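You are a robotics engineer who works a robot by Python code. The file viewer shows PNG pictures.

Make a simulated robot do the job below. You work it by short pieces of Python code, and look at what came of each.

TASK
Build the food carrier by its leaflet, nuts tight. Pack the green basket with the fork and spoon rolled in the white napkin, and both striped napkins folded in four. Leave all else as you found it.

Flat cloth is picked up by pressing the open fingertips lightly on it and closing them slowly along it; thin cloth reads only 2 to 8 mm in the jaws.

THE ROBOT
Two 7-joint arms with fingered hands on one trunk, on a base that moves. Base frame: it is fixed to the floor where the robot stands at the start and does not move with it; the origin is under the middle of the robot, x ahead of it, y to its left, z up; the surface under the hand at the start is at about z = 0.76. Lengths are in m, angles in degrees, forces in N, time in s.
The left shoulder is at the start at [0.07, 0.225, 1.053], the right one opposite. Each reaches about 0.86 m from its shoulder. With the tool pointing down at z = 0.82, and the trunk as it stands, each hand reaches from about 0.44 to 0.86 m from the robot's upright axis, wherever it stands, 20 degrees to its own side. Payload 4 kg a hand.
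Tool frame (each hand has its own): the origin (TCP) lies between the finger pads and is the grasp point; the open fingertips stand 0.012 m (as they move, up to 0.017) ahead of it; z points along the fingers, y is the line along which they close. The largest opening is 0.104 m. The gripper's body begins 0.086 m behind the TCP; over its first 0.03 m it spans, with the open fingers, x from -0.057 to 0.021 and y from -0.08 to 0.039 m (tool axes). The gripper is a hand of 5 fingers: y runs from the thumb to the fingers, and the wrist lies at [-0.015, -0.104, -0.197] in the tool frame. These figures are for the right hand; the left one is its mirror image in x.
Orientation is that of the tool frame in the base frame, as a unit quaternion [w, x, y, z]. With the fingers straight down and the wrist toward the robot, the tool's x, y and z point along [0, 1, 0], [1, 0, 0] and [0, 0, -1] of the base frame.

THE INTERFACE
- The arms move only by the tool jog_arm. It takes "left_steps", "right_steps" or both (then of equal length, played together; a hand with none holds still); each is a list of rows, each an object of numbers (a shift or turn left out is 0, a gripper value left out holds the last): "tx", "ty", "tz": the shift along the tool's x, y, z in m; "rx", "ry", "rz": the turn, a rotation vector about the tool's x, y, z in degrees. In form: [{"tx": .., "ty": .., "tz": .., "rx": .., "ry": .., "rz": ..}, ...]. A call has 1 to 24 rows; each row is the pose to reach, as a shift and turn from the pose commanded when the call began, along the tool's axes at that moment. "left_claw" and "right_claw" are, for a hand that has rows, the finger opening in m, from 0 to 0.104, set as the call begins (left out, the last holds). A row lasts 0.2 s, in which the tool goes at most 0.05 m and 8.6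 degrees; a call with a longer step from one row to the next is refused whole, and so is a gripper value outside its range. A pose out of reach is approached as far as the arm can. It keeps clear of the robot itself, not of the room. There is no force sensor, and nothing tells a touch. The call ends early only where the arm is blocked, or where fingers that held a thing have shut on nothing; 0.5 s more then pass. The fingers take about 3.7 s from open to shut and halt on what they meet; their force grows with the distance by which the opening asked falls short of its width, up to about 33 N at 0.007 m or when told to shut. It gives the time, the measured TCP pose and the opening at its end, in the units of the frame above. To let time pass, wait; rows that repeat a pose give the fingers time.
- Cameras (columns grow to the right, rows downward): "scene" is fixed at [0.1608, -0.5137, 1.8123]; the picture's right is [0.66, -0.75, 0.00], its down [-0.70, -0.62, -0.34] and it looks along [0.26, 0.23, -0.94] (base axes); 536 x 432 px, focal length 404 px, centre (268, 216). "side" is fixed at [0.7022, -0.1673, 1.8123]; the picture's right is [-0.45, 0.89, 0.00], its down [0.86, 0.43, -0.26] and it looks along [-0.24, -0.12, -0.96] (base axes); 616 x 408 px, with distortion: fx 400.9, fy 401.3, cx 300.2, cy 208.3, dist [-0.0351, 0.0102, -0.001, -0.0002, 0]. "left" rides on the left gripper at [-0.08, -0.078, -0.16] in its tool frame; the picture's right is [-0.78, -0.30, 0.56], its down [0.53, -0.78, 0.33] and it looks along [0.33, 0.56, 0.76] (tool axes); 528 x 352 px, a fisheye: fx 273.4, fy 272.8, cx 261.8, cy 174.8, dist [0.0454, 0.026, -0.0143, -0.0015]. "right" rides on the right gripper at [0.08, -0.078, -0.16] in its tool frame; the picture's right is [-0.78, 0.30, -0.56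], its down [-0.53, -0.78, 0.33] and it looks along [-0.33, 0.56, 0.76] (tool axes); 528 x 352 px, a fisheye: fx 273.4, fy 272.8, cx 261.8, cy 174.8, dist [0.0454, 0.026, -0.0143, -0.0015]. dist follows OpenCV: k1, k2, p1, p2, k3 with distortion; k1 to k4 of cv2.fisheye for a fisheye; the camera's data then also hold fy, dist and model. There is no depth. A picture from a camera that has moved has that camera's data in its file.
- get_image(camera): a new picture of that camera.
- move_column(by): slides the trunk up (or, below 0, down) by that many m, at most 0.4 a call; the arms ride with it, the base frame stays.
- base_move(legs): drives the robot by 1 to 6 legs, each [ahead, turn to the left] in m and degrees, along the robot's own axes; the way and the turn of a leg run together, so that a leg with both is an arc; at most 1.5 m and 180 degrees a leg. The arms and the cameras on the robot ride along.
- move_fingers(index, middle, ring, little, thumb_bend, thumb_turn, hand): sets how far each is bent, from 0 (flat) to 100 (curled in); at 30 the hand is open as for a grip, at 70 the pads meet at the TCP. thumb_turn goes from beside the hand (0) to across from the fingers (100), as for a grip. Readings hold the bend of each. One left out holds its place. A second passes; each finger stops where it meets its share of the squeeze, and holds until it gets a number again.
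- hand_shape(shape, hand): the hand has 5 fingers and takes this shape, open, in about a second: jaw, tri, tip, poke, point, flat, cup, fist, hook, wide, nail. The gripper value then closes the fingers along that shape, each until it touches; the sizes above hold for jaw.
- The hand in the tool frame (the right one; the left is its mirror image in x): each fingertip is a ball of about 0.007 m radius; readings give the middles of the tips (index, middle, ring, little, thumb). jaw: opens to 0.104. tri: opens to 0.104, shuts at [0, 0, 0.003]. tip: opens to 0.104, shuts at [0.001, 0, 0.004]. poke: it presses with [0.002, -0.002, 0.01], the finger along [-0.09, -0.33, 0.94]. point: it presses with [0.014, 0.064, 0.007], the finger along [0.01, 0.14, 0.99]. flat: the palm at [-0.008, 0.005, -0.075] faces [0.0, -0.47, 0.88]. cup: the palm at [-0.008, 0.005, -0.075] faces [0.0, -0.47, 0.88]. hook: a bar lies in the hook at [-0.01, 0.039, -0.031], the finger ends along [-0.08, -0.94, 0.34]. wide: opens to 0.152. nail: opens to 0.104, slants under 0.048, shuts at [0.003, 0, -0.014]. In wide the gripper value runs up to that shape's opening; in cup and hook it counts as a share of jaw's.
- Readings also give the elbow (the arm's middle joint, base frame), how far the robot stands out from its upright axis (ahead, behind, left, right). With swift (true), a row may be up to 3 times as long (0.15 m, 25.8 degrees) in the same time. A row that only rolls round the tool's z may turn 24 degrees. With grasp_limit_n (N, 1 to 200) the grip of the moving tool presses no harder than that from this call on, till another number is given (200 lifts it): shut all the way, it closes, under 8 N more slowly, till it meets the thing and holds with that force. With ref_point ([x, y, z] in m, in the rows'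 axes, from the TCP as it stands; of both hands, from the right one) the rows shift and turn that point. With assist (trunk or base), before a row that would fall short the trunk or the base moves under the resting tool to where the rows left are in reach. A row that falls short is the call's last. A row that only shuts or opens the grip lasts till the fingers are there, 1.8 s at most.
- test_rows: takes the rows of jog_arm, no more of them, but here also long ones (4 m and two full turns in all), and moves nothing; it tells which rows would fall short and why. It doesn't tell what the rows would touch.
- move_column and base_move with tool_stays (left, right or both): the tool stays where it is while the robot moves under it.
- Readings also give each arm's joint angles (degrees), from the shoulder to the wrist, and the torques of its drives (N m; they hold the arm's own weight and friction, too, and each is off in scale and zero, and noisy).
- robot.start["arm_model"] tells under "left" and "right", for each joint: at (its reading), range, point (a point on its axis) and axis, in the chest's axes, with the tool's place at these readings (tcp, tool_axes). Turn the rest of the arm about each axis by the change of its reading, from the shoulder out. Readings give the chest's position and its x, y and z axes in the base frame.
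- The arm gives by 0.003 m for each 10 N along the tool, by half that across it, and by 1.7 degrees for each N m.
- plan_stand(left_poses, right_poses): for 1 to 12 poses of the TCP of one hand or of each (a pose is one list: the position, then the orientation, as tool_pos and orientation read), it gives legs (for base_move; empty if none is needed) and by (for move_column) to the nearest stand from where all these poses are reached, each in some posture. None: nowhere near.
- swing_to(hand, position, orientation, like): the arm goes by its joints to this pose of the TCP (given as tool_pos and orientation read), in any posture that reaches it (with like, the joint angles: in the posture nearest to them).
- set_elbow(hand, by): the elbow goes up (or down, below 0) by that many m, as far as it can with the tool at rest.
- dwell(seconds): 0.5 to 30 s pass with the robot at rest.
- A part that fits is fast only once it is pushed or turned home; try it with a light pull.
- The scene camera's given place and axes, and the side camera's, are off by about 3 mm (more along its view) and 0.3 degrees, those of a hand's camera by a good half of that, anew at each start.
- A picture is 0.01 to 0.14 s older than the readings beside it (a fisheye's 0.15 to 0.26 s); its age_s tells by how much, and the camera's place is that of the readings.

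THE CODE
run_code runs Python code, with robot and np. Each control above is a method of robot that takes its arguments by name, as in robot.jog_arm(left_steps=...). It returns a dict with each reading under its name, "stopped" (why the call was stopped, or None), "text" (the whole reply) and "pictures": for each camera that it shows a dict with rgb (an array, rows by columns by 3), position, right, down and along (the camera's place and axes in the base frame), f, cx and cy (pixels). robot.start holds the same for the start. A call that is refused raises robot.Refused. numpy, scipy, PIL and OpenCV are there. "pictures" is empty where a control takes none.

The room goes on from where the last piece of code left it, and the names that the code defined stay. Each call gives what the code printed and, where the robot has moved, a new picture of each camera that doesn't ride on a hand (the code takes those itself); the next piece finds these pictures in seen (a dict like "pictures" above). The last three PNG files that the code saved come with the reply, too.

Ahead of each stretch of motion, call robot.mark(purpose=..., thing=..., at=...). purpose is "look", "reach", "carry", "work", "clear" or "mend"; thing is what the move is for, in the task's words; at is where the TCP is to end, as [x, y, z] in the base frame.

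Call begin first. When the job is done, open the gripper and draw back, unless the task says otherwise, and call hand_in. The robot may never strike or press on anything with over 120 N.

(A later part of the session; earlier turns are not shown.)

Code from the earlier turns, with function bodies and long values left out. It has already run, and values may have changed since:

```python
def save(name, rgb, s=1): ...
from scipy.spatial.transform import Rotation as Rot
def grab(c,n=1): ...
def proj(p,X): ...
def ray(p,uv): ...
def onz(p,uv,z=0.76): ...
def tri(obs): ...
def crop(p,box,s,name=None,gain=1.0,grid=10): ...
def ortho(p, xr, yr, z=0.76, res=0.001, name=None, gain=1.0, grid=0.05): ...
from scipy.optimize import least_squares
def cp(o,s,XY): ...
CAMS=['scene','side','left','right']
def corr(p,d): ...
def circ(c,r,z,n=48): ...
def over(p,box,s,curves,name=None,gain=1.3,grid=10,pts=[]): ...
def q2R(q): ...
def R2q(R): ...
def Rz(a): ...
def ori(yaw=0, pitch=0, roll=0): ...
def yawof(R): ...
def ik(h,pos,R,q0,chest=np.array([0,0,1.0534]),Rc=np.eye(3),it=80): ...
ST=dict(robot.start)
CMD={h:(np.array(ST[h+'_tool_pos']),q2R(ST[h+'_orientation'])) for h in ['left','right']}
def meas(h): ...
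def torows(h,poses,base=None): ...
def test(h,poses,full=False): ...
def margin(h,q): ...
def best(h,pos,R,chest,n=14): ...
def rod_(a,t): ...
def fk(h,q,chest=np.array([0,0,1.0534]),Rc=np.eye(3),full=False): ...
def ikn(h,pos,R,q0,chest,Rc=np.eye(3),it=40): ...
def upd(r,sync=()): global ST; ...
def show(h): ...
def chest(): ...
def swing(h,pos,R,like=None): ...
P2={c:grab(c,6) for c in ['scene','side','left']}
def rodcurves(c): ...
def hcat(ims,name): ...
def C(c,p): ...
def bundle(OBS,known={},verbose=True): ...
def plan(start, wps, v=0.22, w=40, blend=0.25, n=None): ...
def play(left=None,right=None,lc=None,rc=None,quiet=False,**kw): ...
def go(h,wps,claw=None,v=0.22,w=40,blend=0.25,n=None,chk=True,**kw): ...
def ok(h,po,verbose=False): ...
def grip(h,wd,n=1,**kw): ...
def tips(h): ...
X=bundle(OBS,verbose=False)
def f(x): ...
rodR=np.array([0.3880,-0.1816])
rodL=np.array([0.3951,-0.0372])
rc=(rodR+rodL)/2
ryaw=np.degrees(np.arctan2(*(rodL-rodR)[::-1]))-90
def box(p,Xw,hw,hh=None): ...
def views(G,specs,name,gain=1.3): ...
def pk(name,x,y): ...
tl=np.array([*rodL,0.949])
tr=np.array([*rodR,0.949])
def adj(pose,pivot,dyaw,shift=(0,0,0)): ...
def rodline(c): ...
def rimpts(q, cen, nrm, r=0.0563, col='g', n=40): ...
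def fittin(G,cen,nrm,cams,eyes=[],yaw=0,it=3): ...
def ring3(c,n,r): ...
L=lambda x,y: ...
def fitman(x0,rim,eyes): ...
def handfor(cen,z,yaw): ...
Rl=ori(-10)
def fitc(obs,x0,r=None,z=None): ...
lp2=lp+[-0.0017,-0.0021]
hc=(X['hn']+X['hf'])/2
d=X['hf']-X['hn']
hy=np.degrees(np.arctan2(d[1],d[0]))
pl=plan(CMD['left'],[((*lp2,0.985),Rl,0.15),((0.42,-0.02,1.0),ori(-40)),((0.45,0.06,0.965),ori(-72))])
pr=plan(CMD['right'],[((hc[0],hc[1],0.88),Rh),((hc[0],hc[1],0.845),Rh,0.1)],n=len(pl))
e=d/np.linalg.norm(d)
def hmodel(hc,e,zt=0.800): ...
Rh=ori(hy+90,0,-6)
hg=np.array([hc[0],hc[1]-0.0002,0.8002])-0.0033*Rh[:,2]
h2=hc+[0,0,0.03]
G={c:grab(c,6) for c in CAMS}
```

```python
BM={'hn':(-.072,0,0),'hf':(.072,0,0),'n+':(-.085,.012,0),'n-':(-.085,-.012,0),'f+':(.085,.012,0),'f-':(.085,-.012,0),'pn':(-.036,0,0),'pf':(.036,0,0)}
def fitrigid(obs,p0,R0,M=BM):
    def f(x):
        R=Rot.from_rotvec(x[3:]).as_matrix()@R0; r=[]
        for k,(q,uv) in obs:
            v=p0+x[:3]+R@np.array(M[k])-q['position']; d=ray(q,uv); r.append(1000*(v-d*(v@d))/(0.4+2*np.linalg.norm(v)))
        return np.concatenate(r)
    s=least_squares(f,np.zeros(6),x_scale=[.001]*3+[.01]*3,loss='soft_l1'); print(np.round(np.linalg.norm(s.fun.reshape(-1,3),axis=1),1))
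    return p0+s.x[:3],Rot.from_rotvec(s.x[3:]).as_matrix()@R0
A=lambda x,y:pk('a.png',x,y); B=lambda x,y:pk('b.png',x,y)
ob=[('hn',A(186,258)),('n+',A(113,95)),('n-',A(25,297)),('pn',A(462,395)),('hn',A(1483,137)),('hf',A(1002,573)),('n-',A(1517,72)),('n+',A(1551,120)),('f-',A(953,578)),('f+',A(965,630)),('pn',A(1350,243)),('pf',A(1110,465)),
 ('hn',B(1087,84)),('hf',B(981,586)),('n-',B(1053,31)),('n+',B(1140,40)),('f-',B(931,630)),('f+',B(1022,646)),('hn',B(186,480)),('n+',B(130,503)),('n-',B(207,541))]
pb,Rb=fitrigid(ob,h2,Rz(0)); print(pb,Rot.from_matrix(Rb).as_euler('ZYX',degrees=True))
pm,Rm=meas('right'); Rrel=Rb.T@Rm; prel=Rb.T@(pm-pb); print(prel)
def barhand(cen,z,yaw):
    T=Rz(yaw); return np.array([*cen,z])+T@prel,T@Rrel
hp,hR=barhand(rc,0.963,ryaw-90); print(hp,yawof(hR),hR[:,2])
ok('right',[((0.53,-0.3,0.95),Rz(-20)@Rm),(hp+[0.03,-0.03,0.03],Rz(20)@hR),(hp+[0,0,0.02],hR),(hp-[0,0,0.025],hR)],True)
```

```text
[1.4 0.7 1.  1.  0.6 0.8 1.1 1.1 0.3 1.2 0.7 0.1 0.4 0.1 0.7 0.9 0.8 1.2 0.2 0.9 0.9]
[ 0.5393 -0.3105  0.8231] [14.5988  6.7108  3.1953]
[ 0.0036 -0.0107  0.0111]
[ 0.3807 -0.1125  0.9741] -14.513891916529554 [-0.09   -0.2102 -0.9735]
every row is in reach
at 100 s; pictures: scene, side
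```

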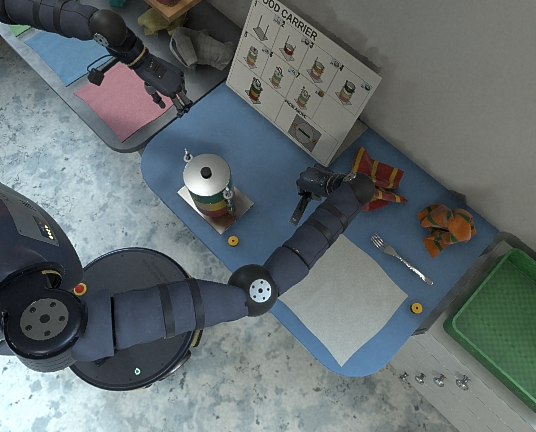

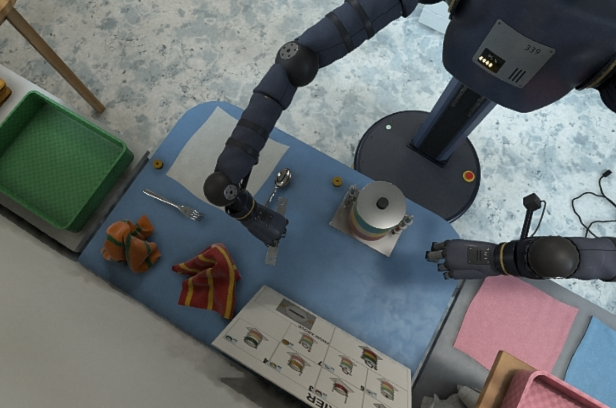

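```python
hp,hR=barhand(rc,0.965,ryaw-90)
w1=barhand((0.53,-0.29),0.93,-8); w2=barhand((0.48,-0.21),0.99,-45); w3=barhand(rc,0.99,ryaw-90)
go('right',[w1,w2,w3,(hp,hR,0.06)],v=0.17,w=35)
print(ST['right_fingertips'])
G={c:grab(c,6) for c in CAMS}
views(G,[('right',tl,55,6),('left',tl,50,7)],'a.png')
views(G,[('scene',tr,25,10),('side',tr,25,10),('side',tl,25,10)],'b.png')
save('c.png',G['left']['rgb'],2)
```

```text
right t=103.8 [ 0.3814 -0.1121  0.9756] yaw -14.6 z [-0.091 -0.214 -0.973] err mm [ 0.7  0.4 -0.5] deg [-0.2  0.  -0.1] w 0.0 q [90, 20, -90, 119, 58, -109, 95] stop None
[[0.0077, 0.0007, 0.002], [-0.0101, -0.0073, -0.0033], [-0.0261, -0.0043, -0.0656], [-0.0366, -0.0056, -0.071], [-0.0002, 0.0093, -0.0047]]
a.png [('right', (94, 117, 204, 227), 6, 0), ('left', (276, 47, 376, 147), 7, 664)]
b.png [('scene', (201, 162, 251, 212), 10, 0), ('side', (329, 160, 379, 210), 10, 504), ('side', (387, 190, 437, 240), 10, 1008)]
at 104 s; pictures: scene, side, a.png, b.png, c.png
```

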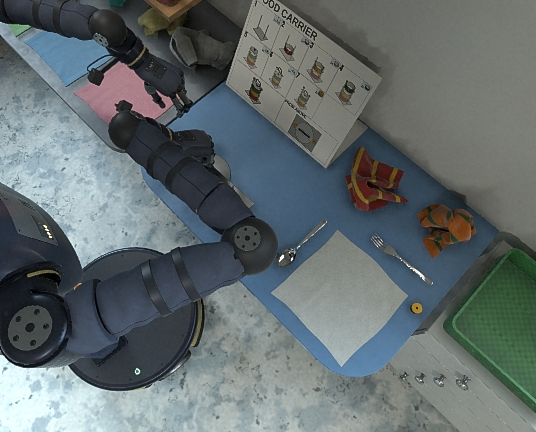

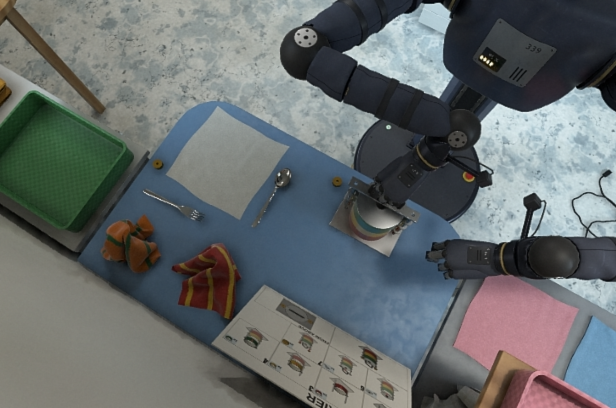

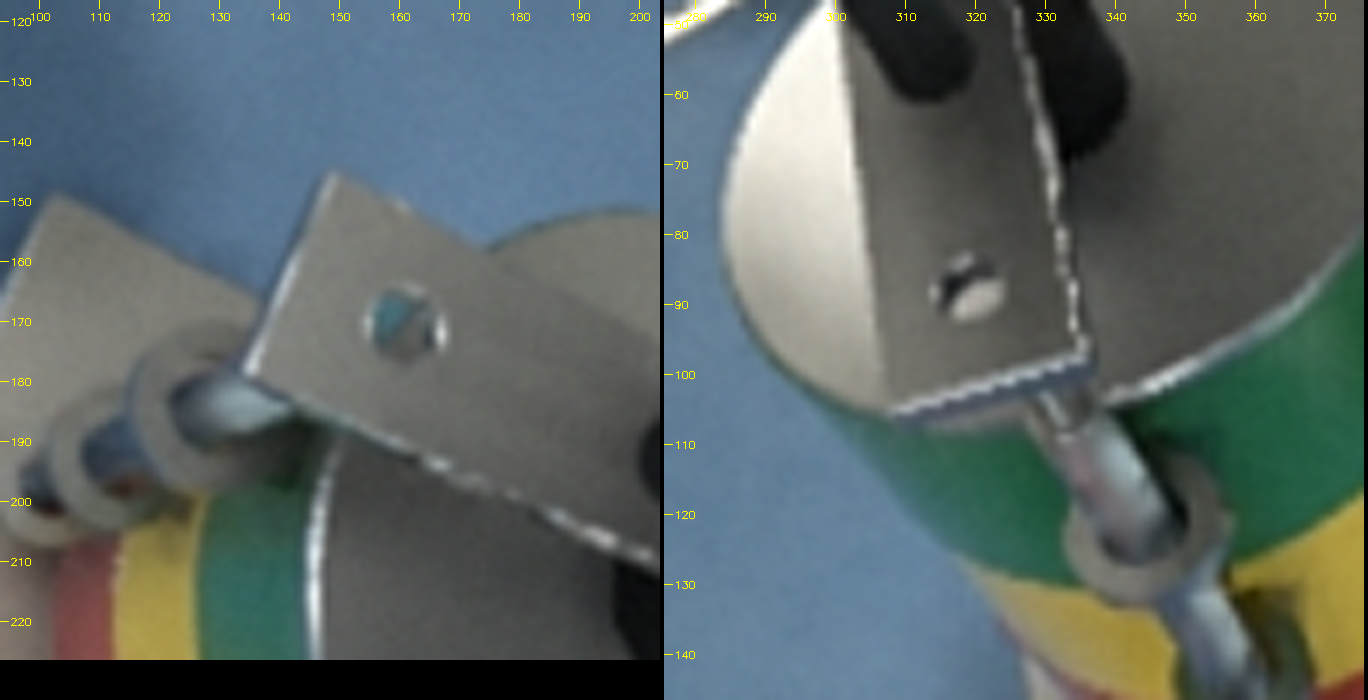

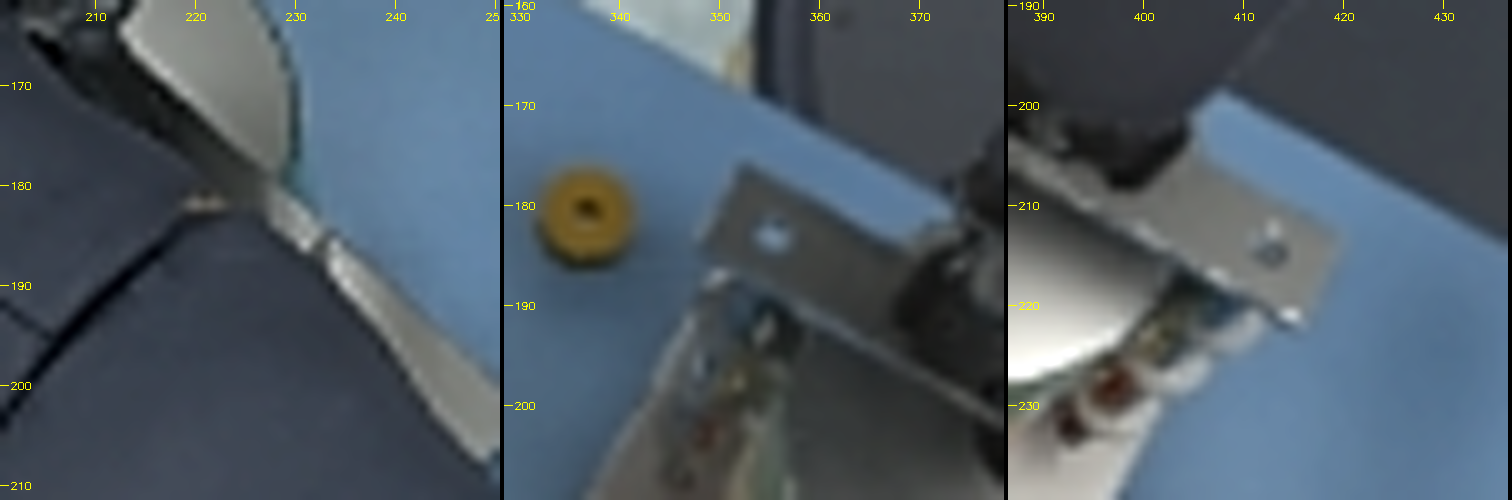

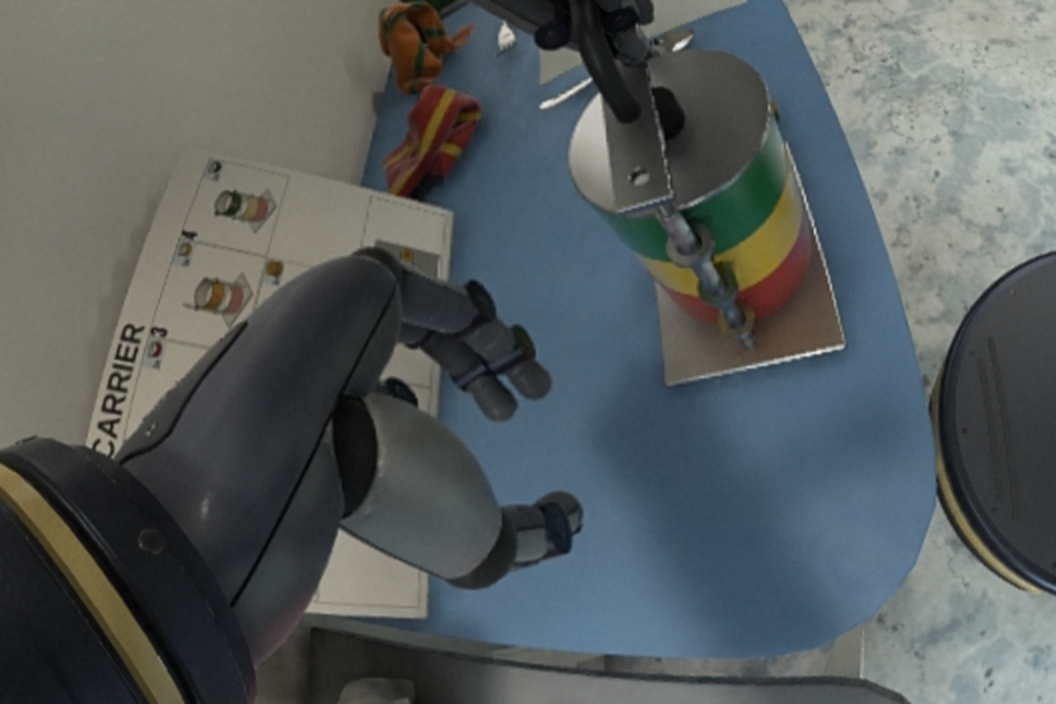

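```python
def rodc(c): return [circ(c,0.0028,0.949),circ(c,0.0045,0.935),circ(c,0.0045,0.909),circ(c,0.0045,0.859),circ(c,0.0045,0.809),circ(c,0.004,0.965)]
views(G,[('right',tl-[0,0,0.02],45,8,rodc(rodL)),('left',tl-[0,0,0.01],40,9,rodc(rodL))],'a.png')
Gs={'side':P2['side']}
views(Gs,[('side',tr,14,20,rodc(rodR)),('side',tl,14,20,rodc(rodL))],'b.png')
views(G,[('side',tr,14,20,rodc(rodR)),('side',tl,14,20,rodc(rodL))],'c.png')
```

```text
a.png [('right', (94, 132, 184, 222), 8, 0), ('left', (290, 63, 370, 143), 9, 724)]
b.png [('side', (340, 171, 368, 199), 20, 0), ('side', (398, 201, 426, 229), 20, 564)]
c.png [('side', (340, 171, 368, 199), 20, 0), ('side', (398, 201, 426, 229), 20, 564)]
at 104 s; pictures: a.png, b.png, c.png
```

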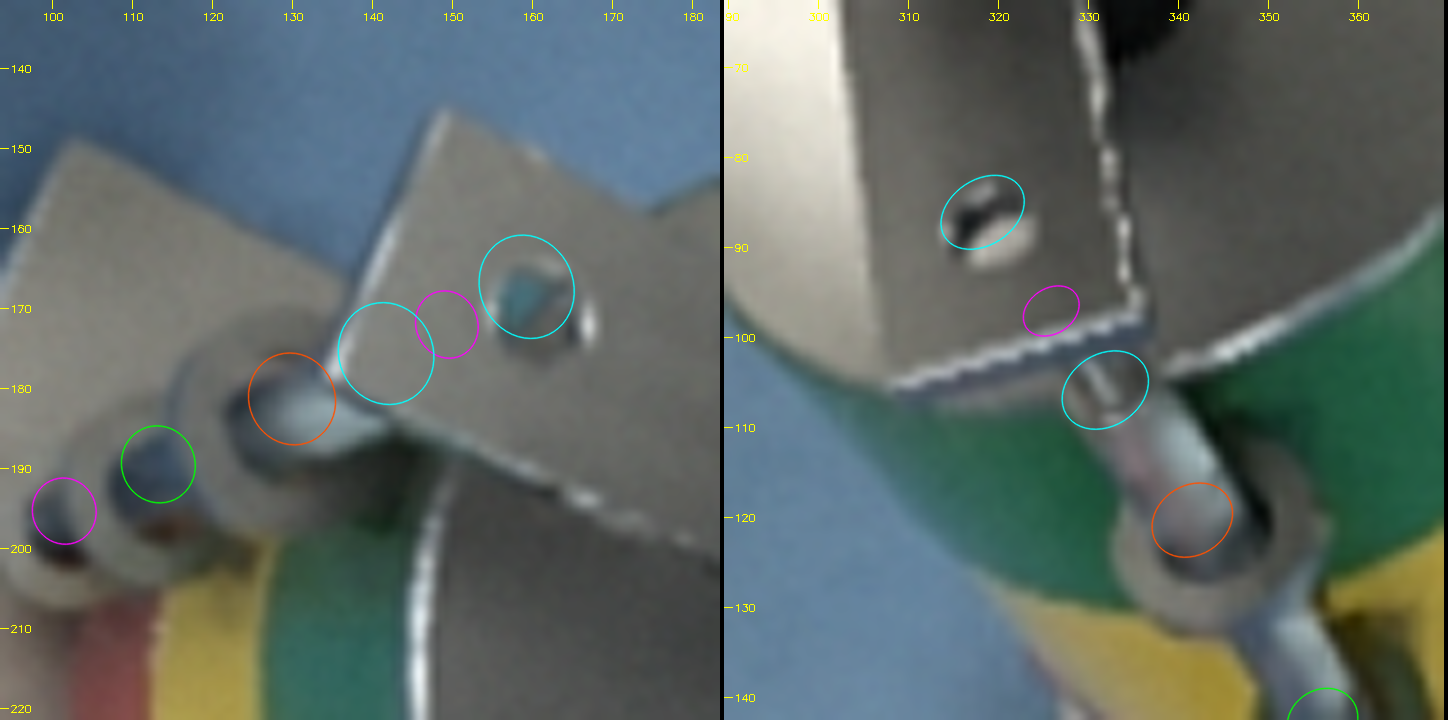

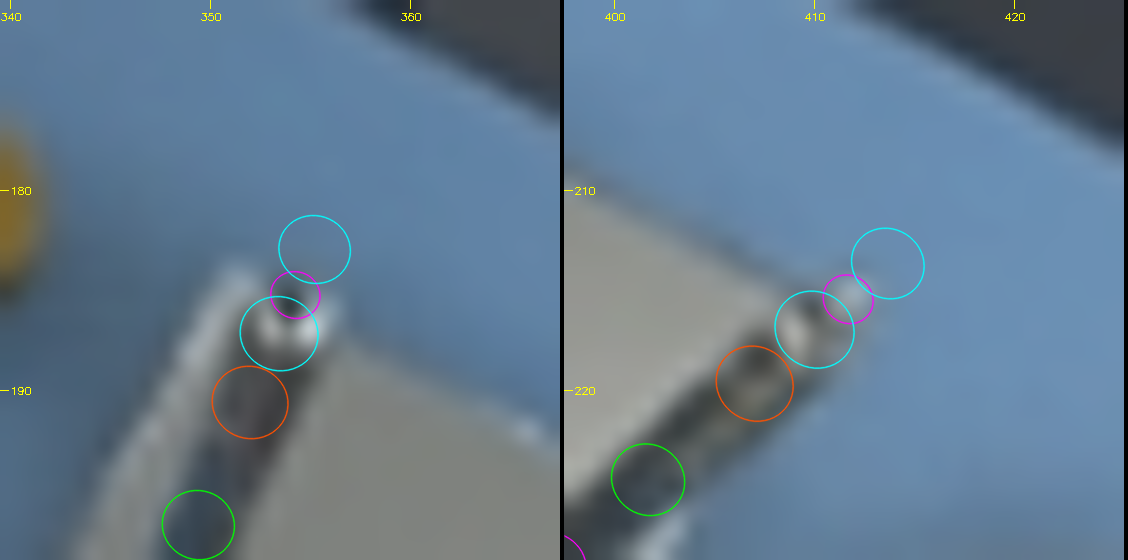

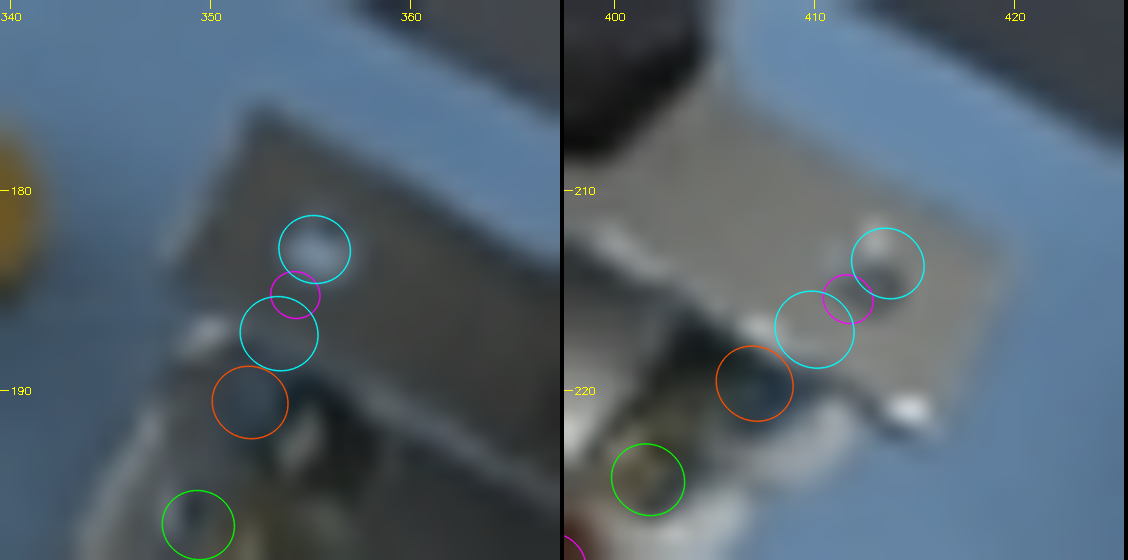

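```python
def A(x,y): return pk('a.png',x+2,y-22) if x<724 else pk('a.png',x-8,y-8)
Cc=lambda x,y:pk('c.png',x,y)
ob=[('hn',A(541,313)),('hn',A(541,313)),('n+',A(443,107)),('n-',A(330,375)),('hn',A(990,224)),('hn',A(990,224)),('n+',A(888,388)),('n-',A(1140,312)),
    ('hn',Cc(868,268)),('hf',Cc(316,252)),('hf',Cc(316,252)),('n+',Cc(938,420)),('n-',Cc(1018,237)),('f+',Cc(160,265)),('f-',Cc(257,100))]
pb,Rb=fitrigid(ob,np.array([*rc,0.965]),Rz(ryaw-90))
print(pb,Rot.from_matrix(Rb).as_euler('ZYX',degrees=True),ryaw-90)
print('L',(pb+Rb@[-.072,0,0]-[*rodL,0.965])*1000,'R',(pb+Rb@[.072,0,0]-[*rodR,0.965])*1000)
M2=[np.array([pb+Rb@np.array(BM[k]) for k in ['n+','n-','f-','f+','n+']]),circ(pb+Rb@[-.036,0,0],0.0052,pb[2])]
views(G,[('right',tl+[0,-0.04,0.015],80,4,M2),('left',tl+[0,-0.04,0.015],55,6,M2)],'b.png')
```

```text
[0.7 0.7 0.4 1.1 0.3 0.3 0.5 1.  0.3 0.7 0.7 0.7 0.4 0.4 0.3]
[ 0.3936 -0.1106  0.9687] [-92.049   -4.9645   2.9202] -92.8149077858397
L [ 1.0718 -1.7455 -2.5335] R [ 3.0424 -0.7136  9.928 ]
b.png [('right', (130, 111, 290, 271), 4, 0), ('left', (256, 0, 366, 110), 6, 644)]
at 104 s; pictures: b.png
```

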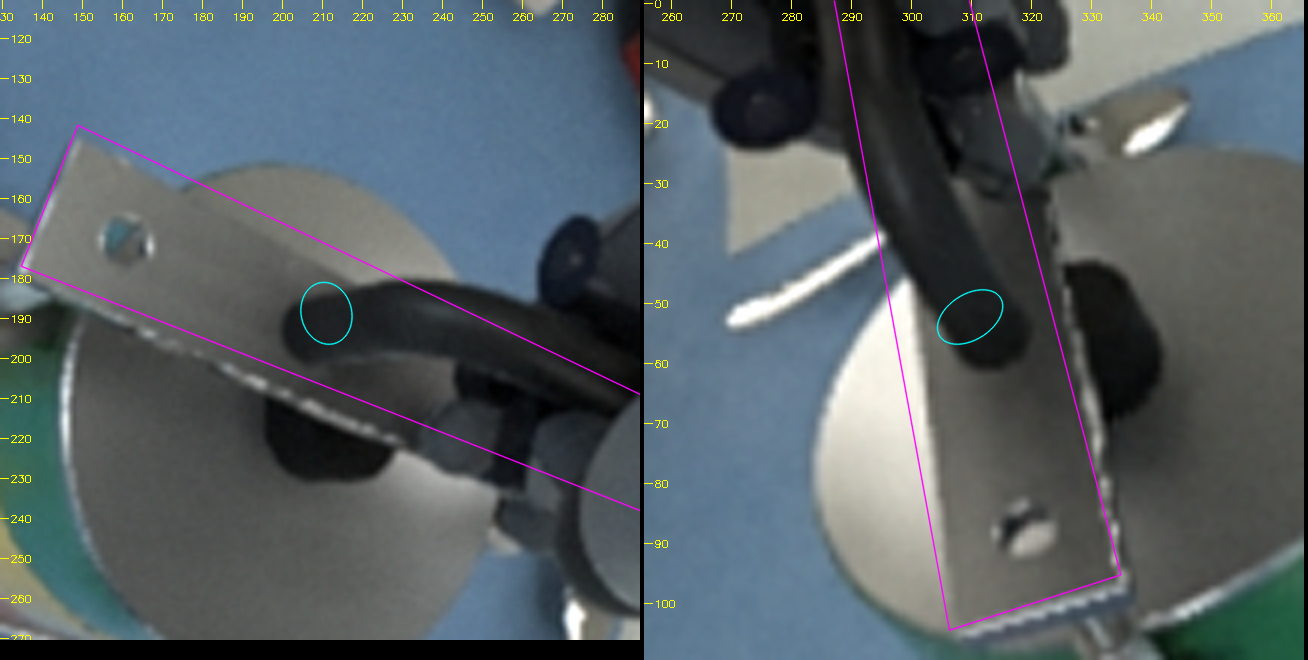

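```python
def Bb(x,y):
    q,uv=pk('b.png',x,y); return (q,(uv[0]+0.25,uv[1]-2.75)) if x<644 else (q,(uv[0]-0.9,uv[1]-0.9))
lines=[(-.012,Bb(*v)) for v in [(1062,280),(1098,430),(1130,560),(190,360),(300,408),(400,445)]]+[(.012,Bb(*v)) for v in [(913,290),(928,450),(945,610),(190,182),(350,275)]]
ob2=ob+[('pn',Bb(993,337)),('pn',Bb(308,330))]
def fitbar(obs,lines,p0,R0):
    def f(x):
        R=Rot.from_rotvec(x[3:6]).as_matrix()@R0; r=[]; S=np.array([1,x[6],1])
        for k,(q,uv) in obs:
            m=np.array(BM[k])*S
            if k[1] in '+-': m[0]=np.sign(m[0])*x[7]
            v=p0+x[:3]+R@m-q['position']; d=ray(q,uv); r.append(1000*(v-d*(v@d))/(0.1+1.5*np.linalg.norm(v)**1.5))
        for y,(q,uv) in lines:
            v=p0+x[:3]+R@np.array([0,y*x[6],0])-q['position']; n=np.cross(R[:,0],ray(q,uv)); r.append([1000*(v@n)/np.linalg.norm(n)/0.35])
        return np.concatenate(r)
    s=least_squares(f,[0]*6+[1,.085],x_scale=[.001]*3+[.01]*3+[.05,.001],loss='soft_l1',f_scale=1.5); print(np.round(s.fun,1),s.x[6:])
    return p0+s.x[:3],Rot.from_rotvec(s.x[3:6]).as_matrix()@R0
pb,Rb=fitbar(ob2,lines,np.array([*rc,0.965]),Rz(ryaw-90))
print(pb,Rot.from_matrix(Rb).as_euler('ZYX',degrees=True),ryaw-90)
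print('L',(pb+Rb@[-.072,0,0]-[*rodL,0.965])*1000,'R',(pb+Rb@[.072,0,0]-[*rodR,0.965])*1000)
```

```text
[-1.1  0.8 -0.7 -1.1  0.8 -0.7  1.8  0.6  0.6 -2.9  1.  -1.1  0.4  0.2 -0.   0.4  0.2 -0.   1.9 -1.2  1.7 -0.4 -1.2  0.9  0.4 -0.7 -0.2 -0.6 -1.4  0.3 -0.6
 -1.4  0.3  0.5 -1.  -0.3  0.4 -0.5 -0.2  0.4 -0.9 -0.1 -0.2 -1.1  0.1  0.6  0.8 -0.7 -1.2 -2.2  0.9 -0.2  1.2  3.4  2.5  2.3 -0.3  2.7 -0.4 -1.7 -5.2 -1.6] [1.0008 0.0856]
[ 0.3924 -0.1113  0.9654] [-92.9844  -2.7741   3.675 ] -92.8149077858397
L [ 1.0537 -2.287  -3.0712] R [ 0.6654 -1.5232  3.8982]
at 104 s; pictures: none, as the robot has not moved
```

```python
p1,R1=CMD['right']; p1=p1+[-0.0008,0.0017,-0.0075]
go('right',[(p1,R1)],v=0.02)
G={c:grab(c,6) for c in ['left','right','side']}
views(G,[('right',tl,30,11,[circ(rodL,0.0028,0.949),circ(rodL,0.0045,0.909)]),('left',tl,30,11,[circ(rodL,0.0028,0.949),circ(rodL,0.0045,0.935)])],'a.png')
views(G,[('side',tr,14,20,rodc(rodR)[:1]),('side',tl,14,20,rodc(rodL)[:1])],'c.png')
```

```text
right t=105.0 [ 0.3802 -0.111   0.9684] yaw -14.6 z [-0.093 -0.213 -0.972] err mm [ 0.3 -0.2 -0.2] deg [-0.2  0.2 -0.1] w 0.0 q [96, 20, -97, 119, 62, -103, 99] stop None
a.png [('right', (125, 139, 185, 199), 11, 0), ('left', (296, 67, 356, 127), 11, 664)]
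c.png [('side', (340, 171, 368, 199), 20, 0), ('side', (398, 201, 426, 229), 20, 564)]
at 105 s; pictures: scene, side, a.png, c.png
```

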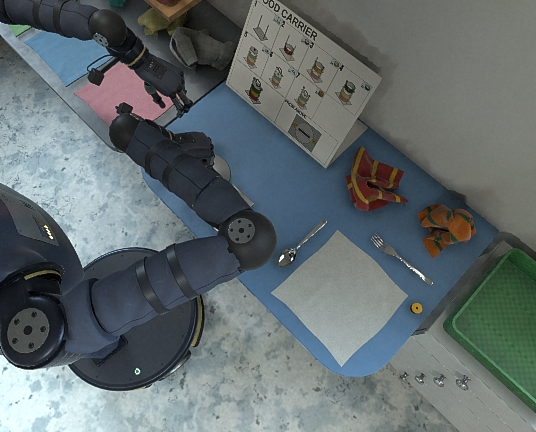

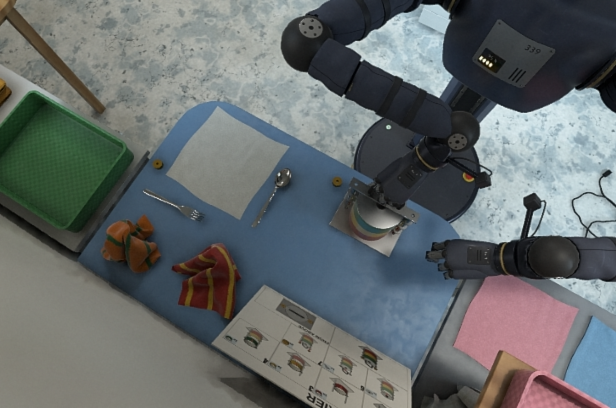

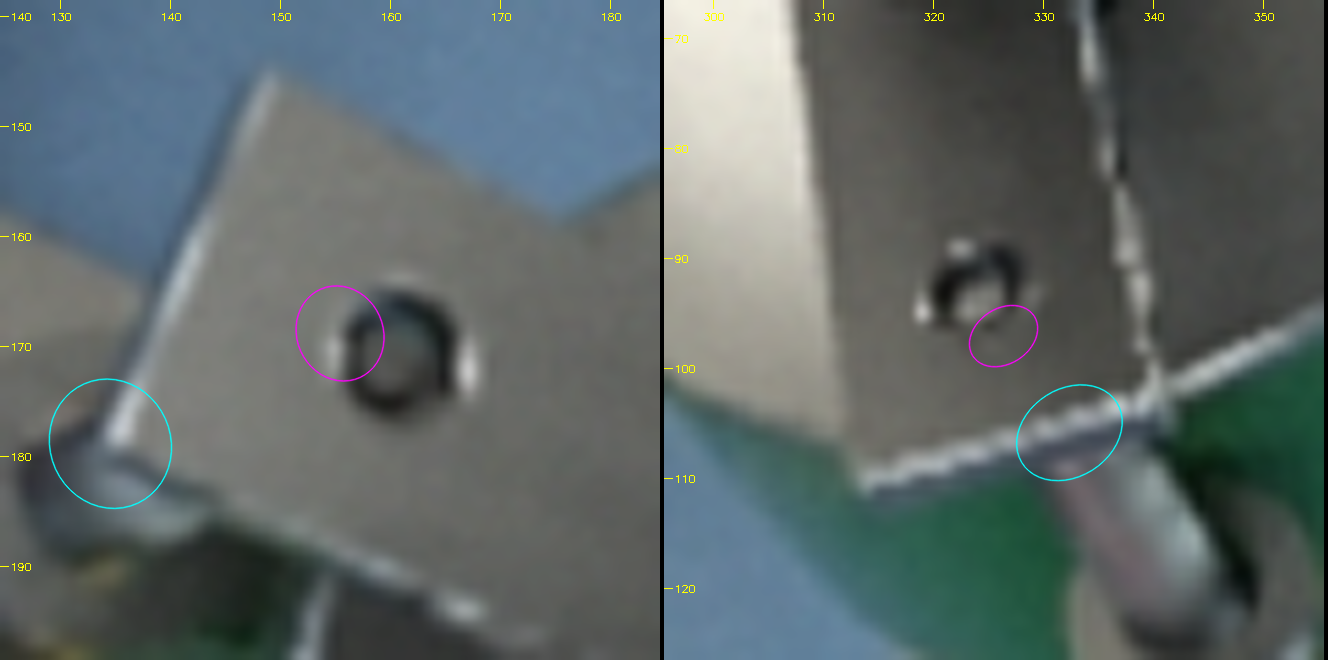

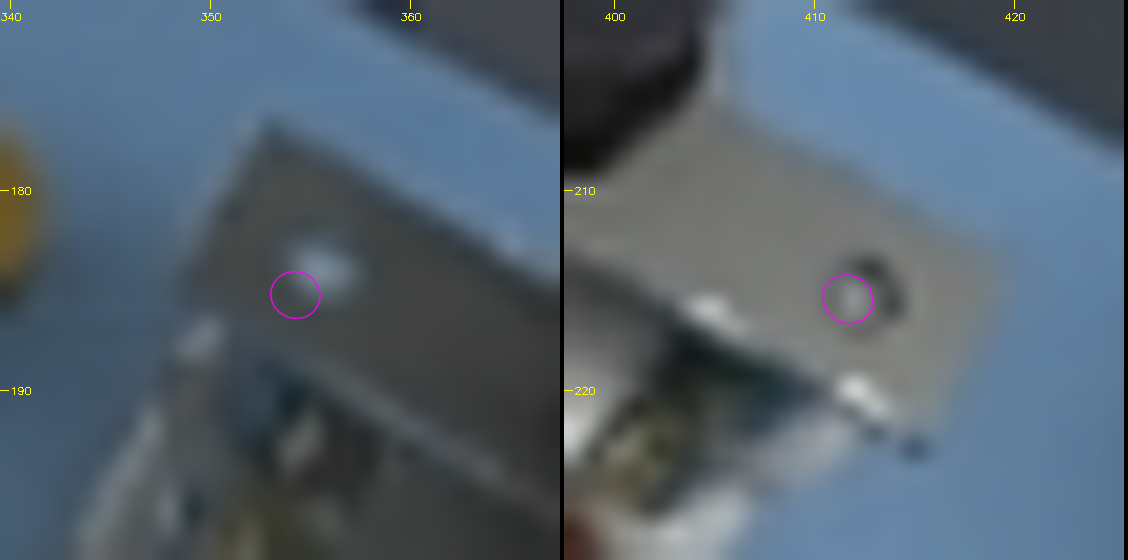

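```python
p1=p1+[0,0,-0.005]
go('right',[(p1,R1)],v=0.015)
G={c:grab(c,6) for c in ['left','right','side']}
views(G,[('right',tl,30,8),('left',tl,30,8),('side',tr,14,17,rodc(rodR)[:1])],'a.png')
print(ST['right_fingertips'])
```

```text
right t=106.0 [ 0.3809 -0.111   0.9639] yaw -14.6 z [-0.092 -0.212 -0.973] err mm [ 1.  -0.2  0.3] deg [-0.1  0.1 -0.1] w 0.0 q [99, 19, -100, 119, 63, -100, 100] stop None
a.png [('right', (128, 139, 188, 199), 8, 0), ('left', (296, 67, 356, 127), 8, 484), ('side', (340, 171, 368, 199), 17, 968)]
[[0.0077, 0.0007, 0.002], [-0.0101, -0.0073, -0.0033], [-0.0261, -0.0043, -0.0656], [-0.0366, -0.0056, -0.071], [-0.0002, 0.0093, -0.0047]]
at 106 s; pictures: scene, side, a.png
```

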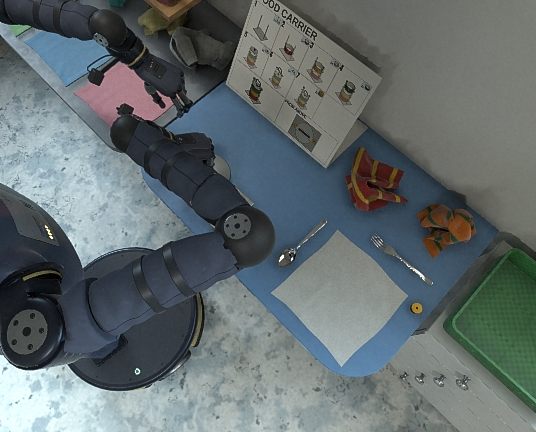

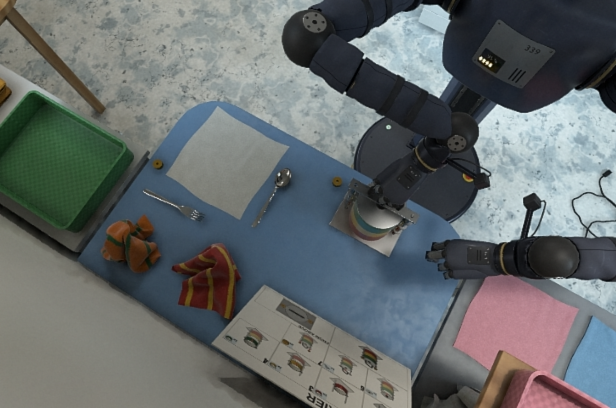

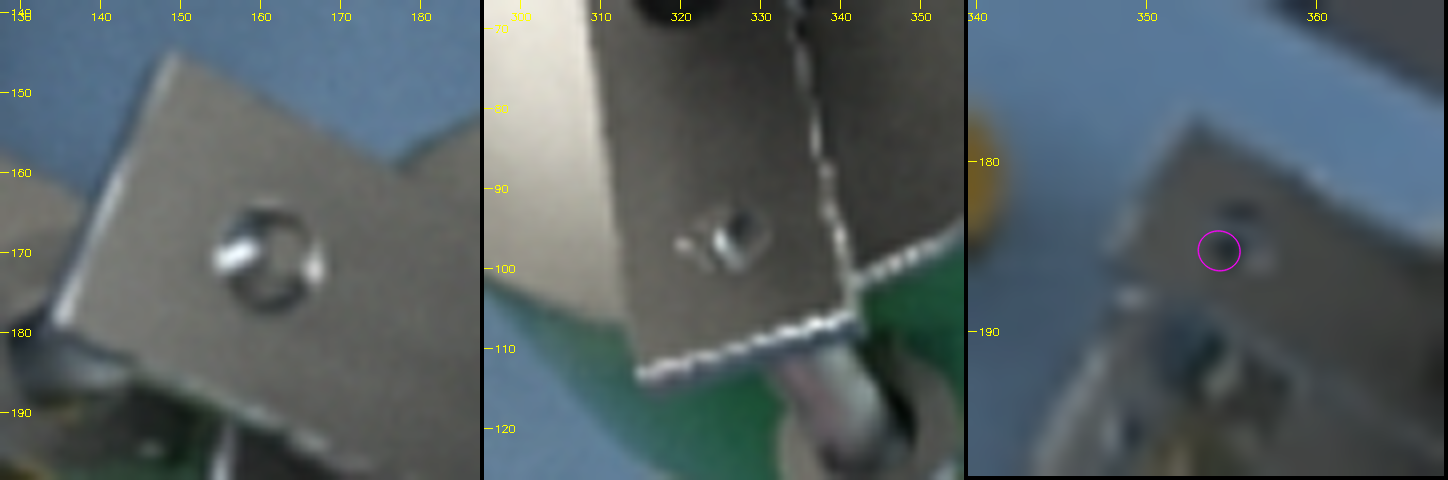

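```python
p1=p1+[0,0,-0.006]
go('right',[(p1,R1)],v=0.015)
G={c:grab(c,6) for c in ['left','right','side']}
views(G,[('right',tl,30,8),('left',tl,30,8),('side',tr,14,17,rodc(rodR)[:1])],'a.png')
print(ST['right_fingertips'])
```

```text
right t=107.1 [ 0.3803 -0.1106  0.957 ] yaw -14.6 z [-0.092 -0.212 -0.973] err mm [ 0.4  0.2 -0.6] deg [-0.1  0.1 -0.1] w 0.0 q [98, 19, -101, 119, 62, -100, 101] stop None
a.png [('right', (134, 136, 194, 196), 8, 0), ('left', (296, 67, 356, 127), 8, 484), ('side', (340, 171, 368, 199), 17, 968)]
[[0.0077, 0.0007, 0.002], [-0.0101, -0.0073, -0.0033], [-0.0261, -0.0043, -0.0656], [-0.0366, -0.0056, -0.071], [-0.0002, 0.0093, -0.0047]]
at 107 s; pictures: scene, side, a.png
```

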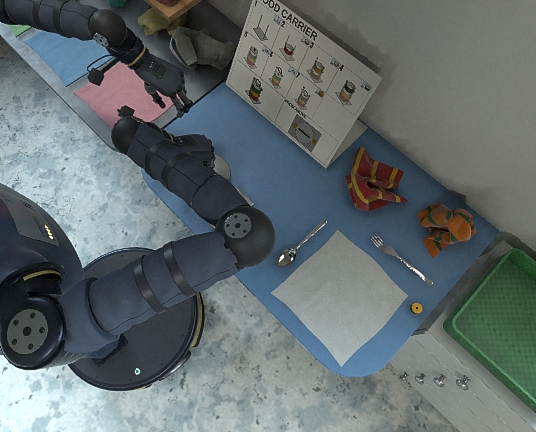

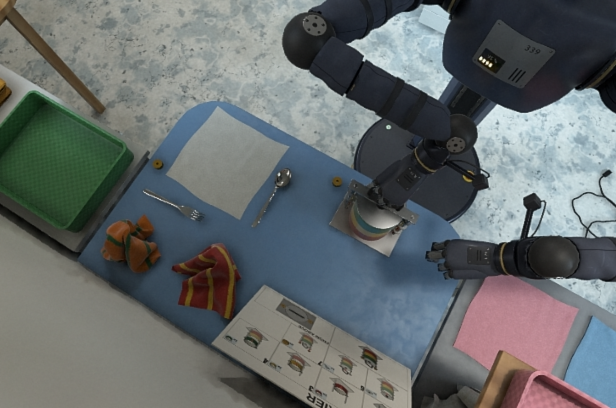

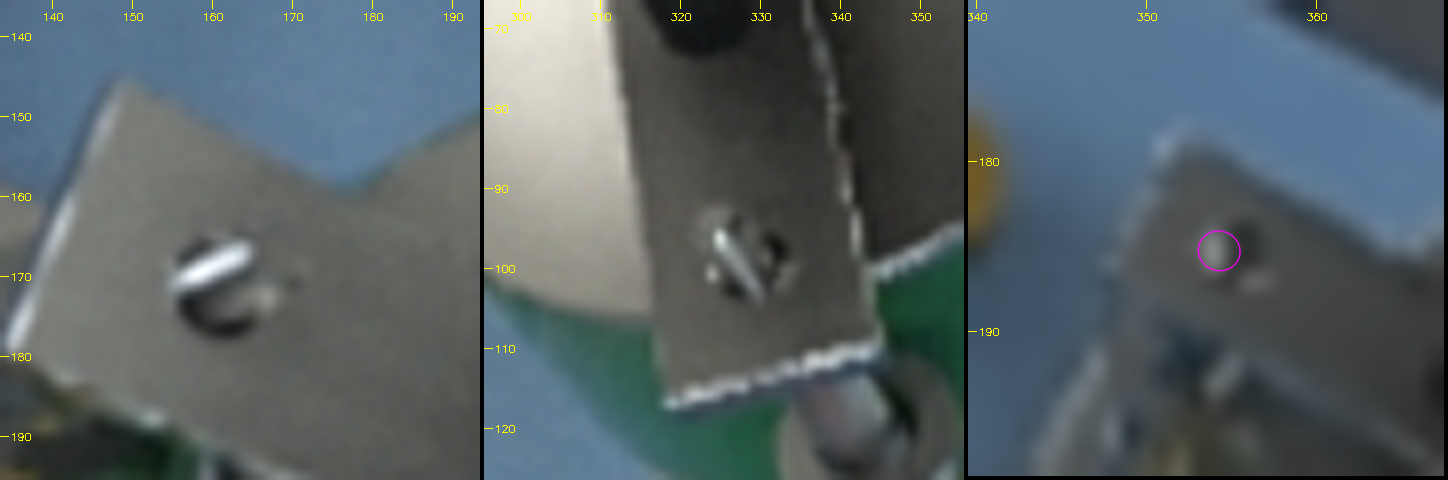

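```python
p1=p1+[0,0,-0.0045]
go('right',[(p1,R1)],v=0.015)
robot.mark(purpose='clear',thing='handle bar of the food carrier',at=[0.39,-0.13,1.03])
grip('right',0.055,1)
print(ST['right_fingertips'])
G={c:grab(c,4) for c in ['left','right','side']}
views(G,[('right',np.array([*rc,0.96]),110,3),('left',tl+[0,-0.03,0],60,5)],'a.png')
```

```text
right t=108.2 [ 0.3804 -0.1112  0.9534] yaw -14.6 z [-0.092 -0.209 -0.974] err mm [ 0.5 -0.4  0.3] deg [ 0.   0.1 -0.1] w 0.0 q [98, 19, -101, 119, 62, -100, 101] stop None
right t=109.9 [ 0.3802 -0.111   0.9534] yaw -14.6 z [-0.091 -0.214 -0.973] err mm [ 0.3 -0.2  0.3] deg [-0.2  0.  -0.1] w 0.0559 q [98, 19, -101, 119, 62, -100, 101] stop None
[[0.0088, 0.0349, 0.0041], [-0.009, 0.0353, 0.0044], [-0.0245, -0.006, -0.0567], [-0.0373, -0.0086, -0.0634], [-0.0006, -0.0355, 0.0022]]
a.png [('right', (152, 97, 372, 317), 3, 0), ('left', (260, 12, 380, 132), 5, 664)]
at 110 s; pictures: scene, side, a.png
```

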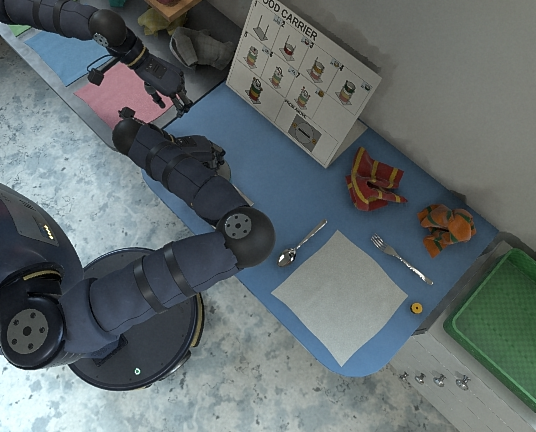

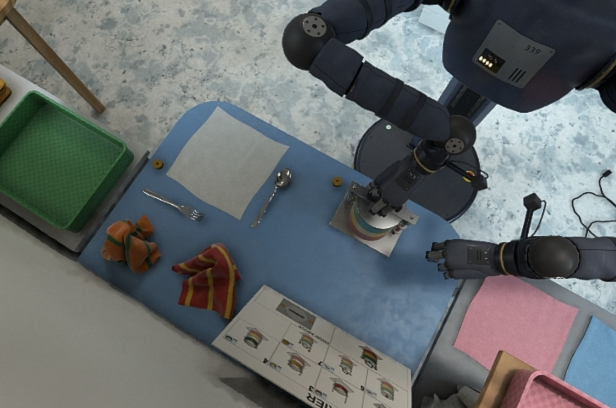

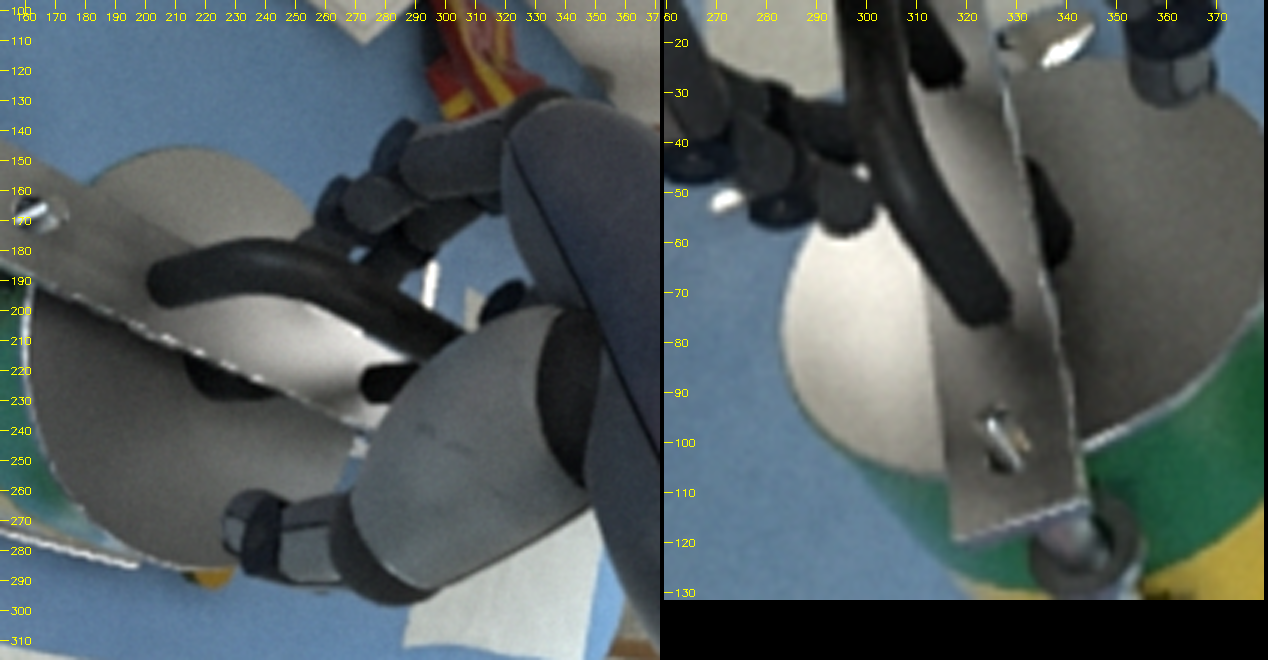

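```python
n1=X['nut1'][:2]; Rn=ori(-8)
robot.mark(purpose='reach',thing='first nut of the food carrier',at=[*n1,0.772])
wp=[(p1+[0.008,0.008,0.06],R1,0.12),((0.36,-0.23,1.02),Rn),((n1[0],n1[1]-0.02,0.96),Rn),((n1[0],n1[1]-0.012,0.85),Rn),((*n1,0.80),Rn,0.1)]
ok('right',plan(CMD['right'],wp+[((*n1,0.77),Rn)]),True)
go('right',wp,claw=0.046,v=0.2)
G={c:grab(c,6) for c in CAMS}
cur=[circ(n1,0.014,0.772),circ(n1,0.014,0.761),circ(n1,0.003,0.772)]
views(G,[('right',np.array([*n1,0.772]),60,6,cur,[t-[0,0,0.028] for t in tips('right')]),('left',(tl+tr)/2,70,5,[circ(rodL,0.0028,0.952),circ(rodR,0.0028,0.952),circ(rodL,0.004,0.939),circ(rodR,0.004,0.939)])],'a.png')
```

```text
every row is in reach
right t=113.8 [ 0.3323 -0.2336  0.8002] yaw -8.2 z [-0.003 -0.003 -1.   ] err mm [-0.  -0.1  0.2] deg [-0.2  0.2 -0.2] w 0.0463 q [75, 54, -113, 131, 20, -72, 97] stop None
a.png [('right', (175, 170, 295, 290), 6, 0), ('left', (247, 0, 387, 140), 5, 724)]
at 114 s; pictures: scene, side, a.png
```

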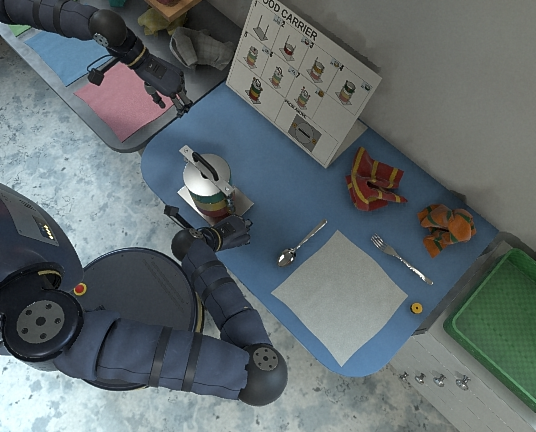

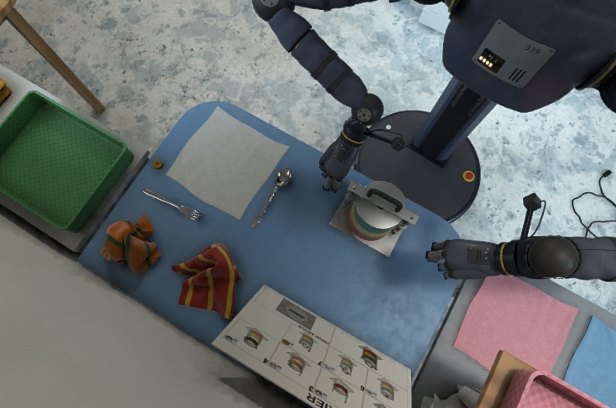

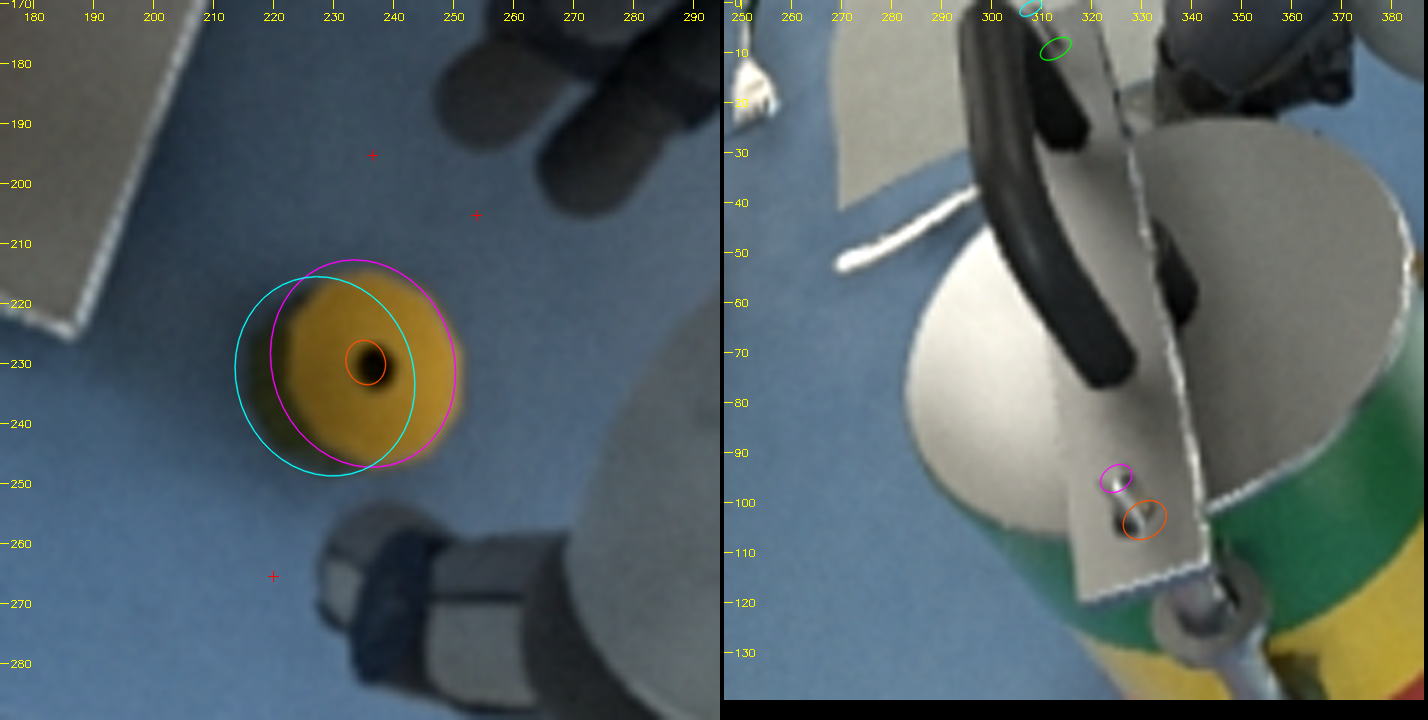

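```python
n1=onz(*pk('a.png',374,367),0.772)[:2]; print(n1)
go('right',[((*n1,0.772),Rn)],v=0.05,claw=0.038)
grip('right',0.0,2,grasp_limit_n=12)
print(ST['right_fingertips'])
robot.mark(purpose='carry',thing='first nut of the food carrier',at=[*rodR,0.962])
go('right',[((n1[0],n1[1]-0.003,0.80),Rn)],v=0.08)
print(ST['right_fingertips'])
G={c:grab(c,4) for c in ['right']}
pm,Rm=meas('right')
views(G,[('right',pm,50,7,[circ(pm,0.0135,pm[2]),circ(pm,0.0135,pm[2]-0.011),circ(pm,0.003,pm[2])])],'a.png')
```

```text
[ 0.3321 -0.2349]
right t=115.1 [ 0.3315 -0.2351  0.7721] yaw -8.2 z [-0.003 -0.003 -1.   ] err mm [-0.6 -0.2  0.1] deg [-0.2  0.2 -0.2] w 0.0374 q [71, 53, -114, 127, 16, -70, 99] stop None
right t=116.8 [ 0.3317 -0.2352  0.7721] yaw -8.3 z [-0.003 -0.003 -1.   ] err mm [-0.4 -0.3  0.1] deg [-0.2  0.2 -0.3] w 0.0203 q [71, 53, -114, 127, 16, -70, 99] stop None
[[0.0088, 0.0148, 0.004], [-0.0088, 0.0161, 0.0028], [-0.0255, -0.0073, -0.0612], [-0.0356, -0.008, -0.067], [-0.0002, -0.019, 0.003]]
right t=118.1 [ 0.3322 -0.2381  0.8004] yaw -8.2 z [-0.003 -0.003 -1.   ] err mm [ 0.1 -0.2  0.4] deg [-0.2  0.2 -0.2] w 0.0198 q [76, 55, -113, 131, 20, -71, 97] stop None
[[0.0088, 0.0148, 0.004], [-0.0088, 0.0161, 0.0028], [-0.0257, -0.0043, -0.0656], [-0.0367, -0.0062, -0.0707], [-0.0002, -0.019, 0.003]]
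a.png [('right', (205, 173, 305, 273), 7, 0)]
at 118 s; pictures: scene, side, a.png
```

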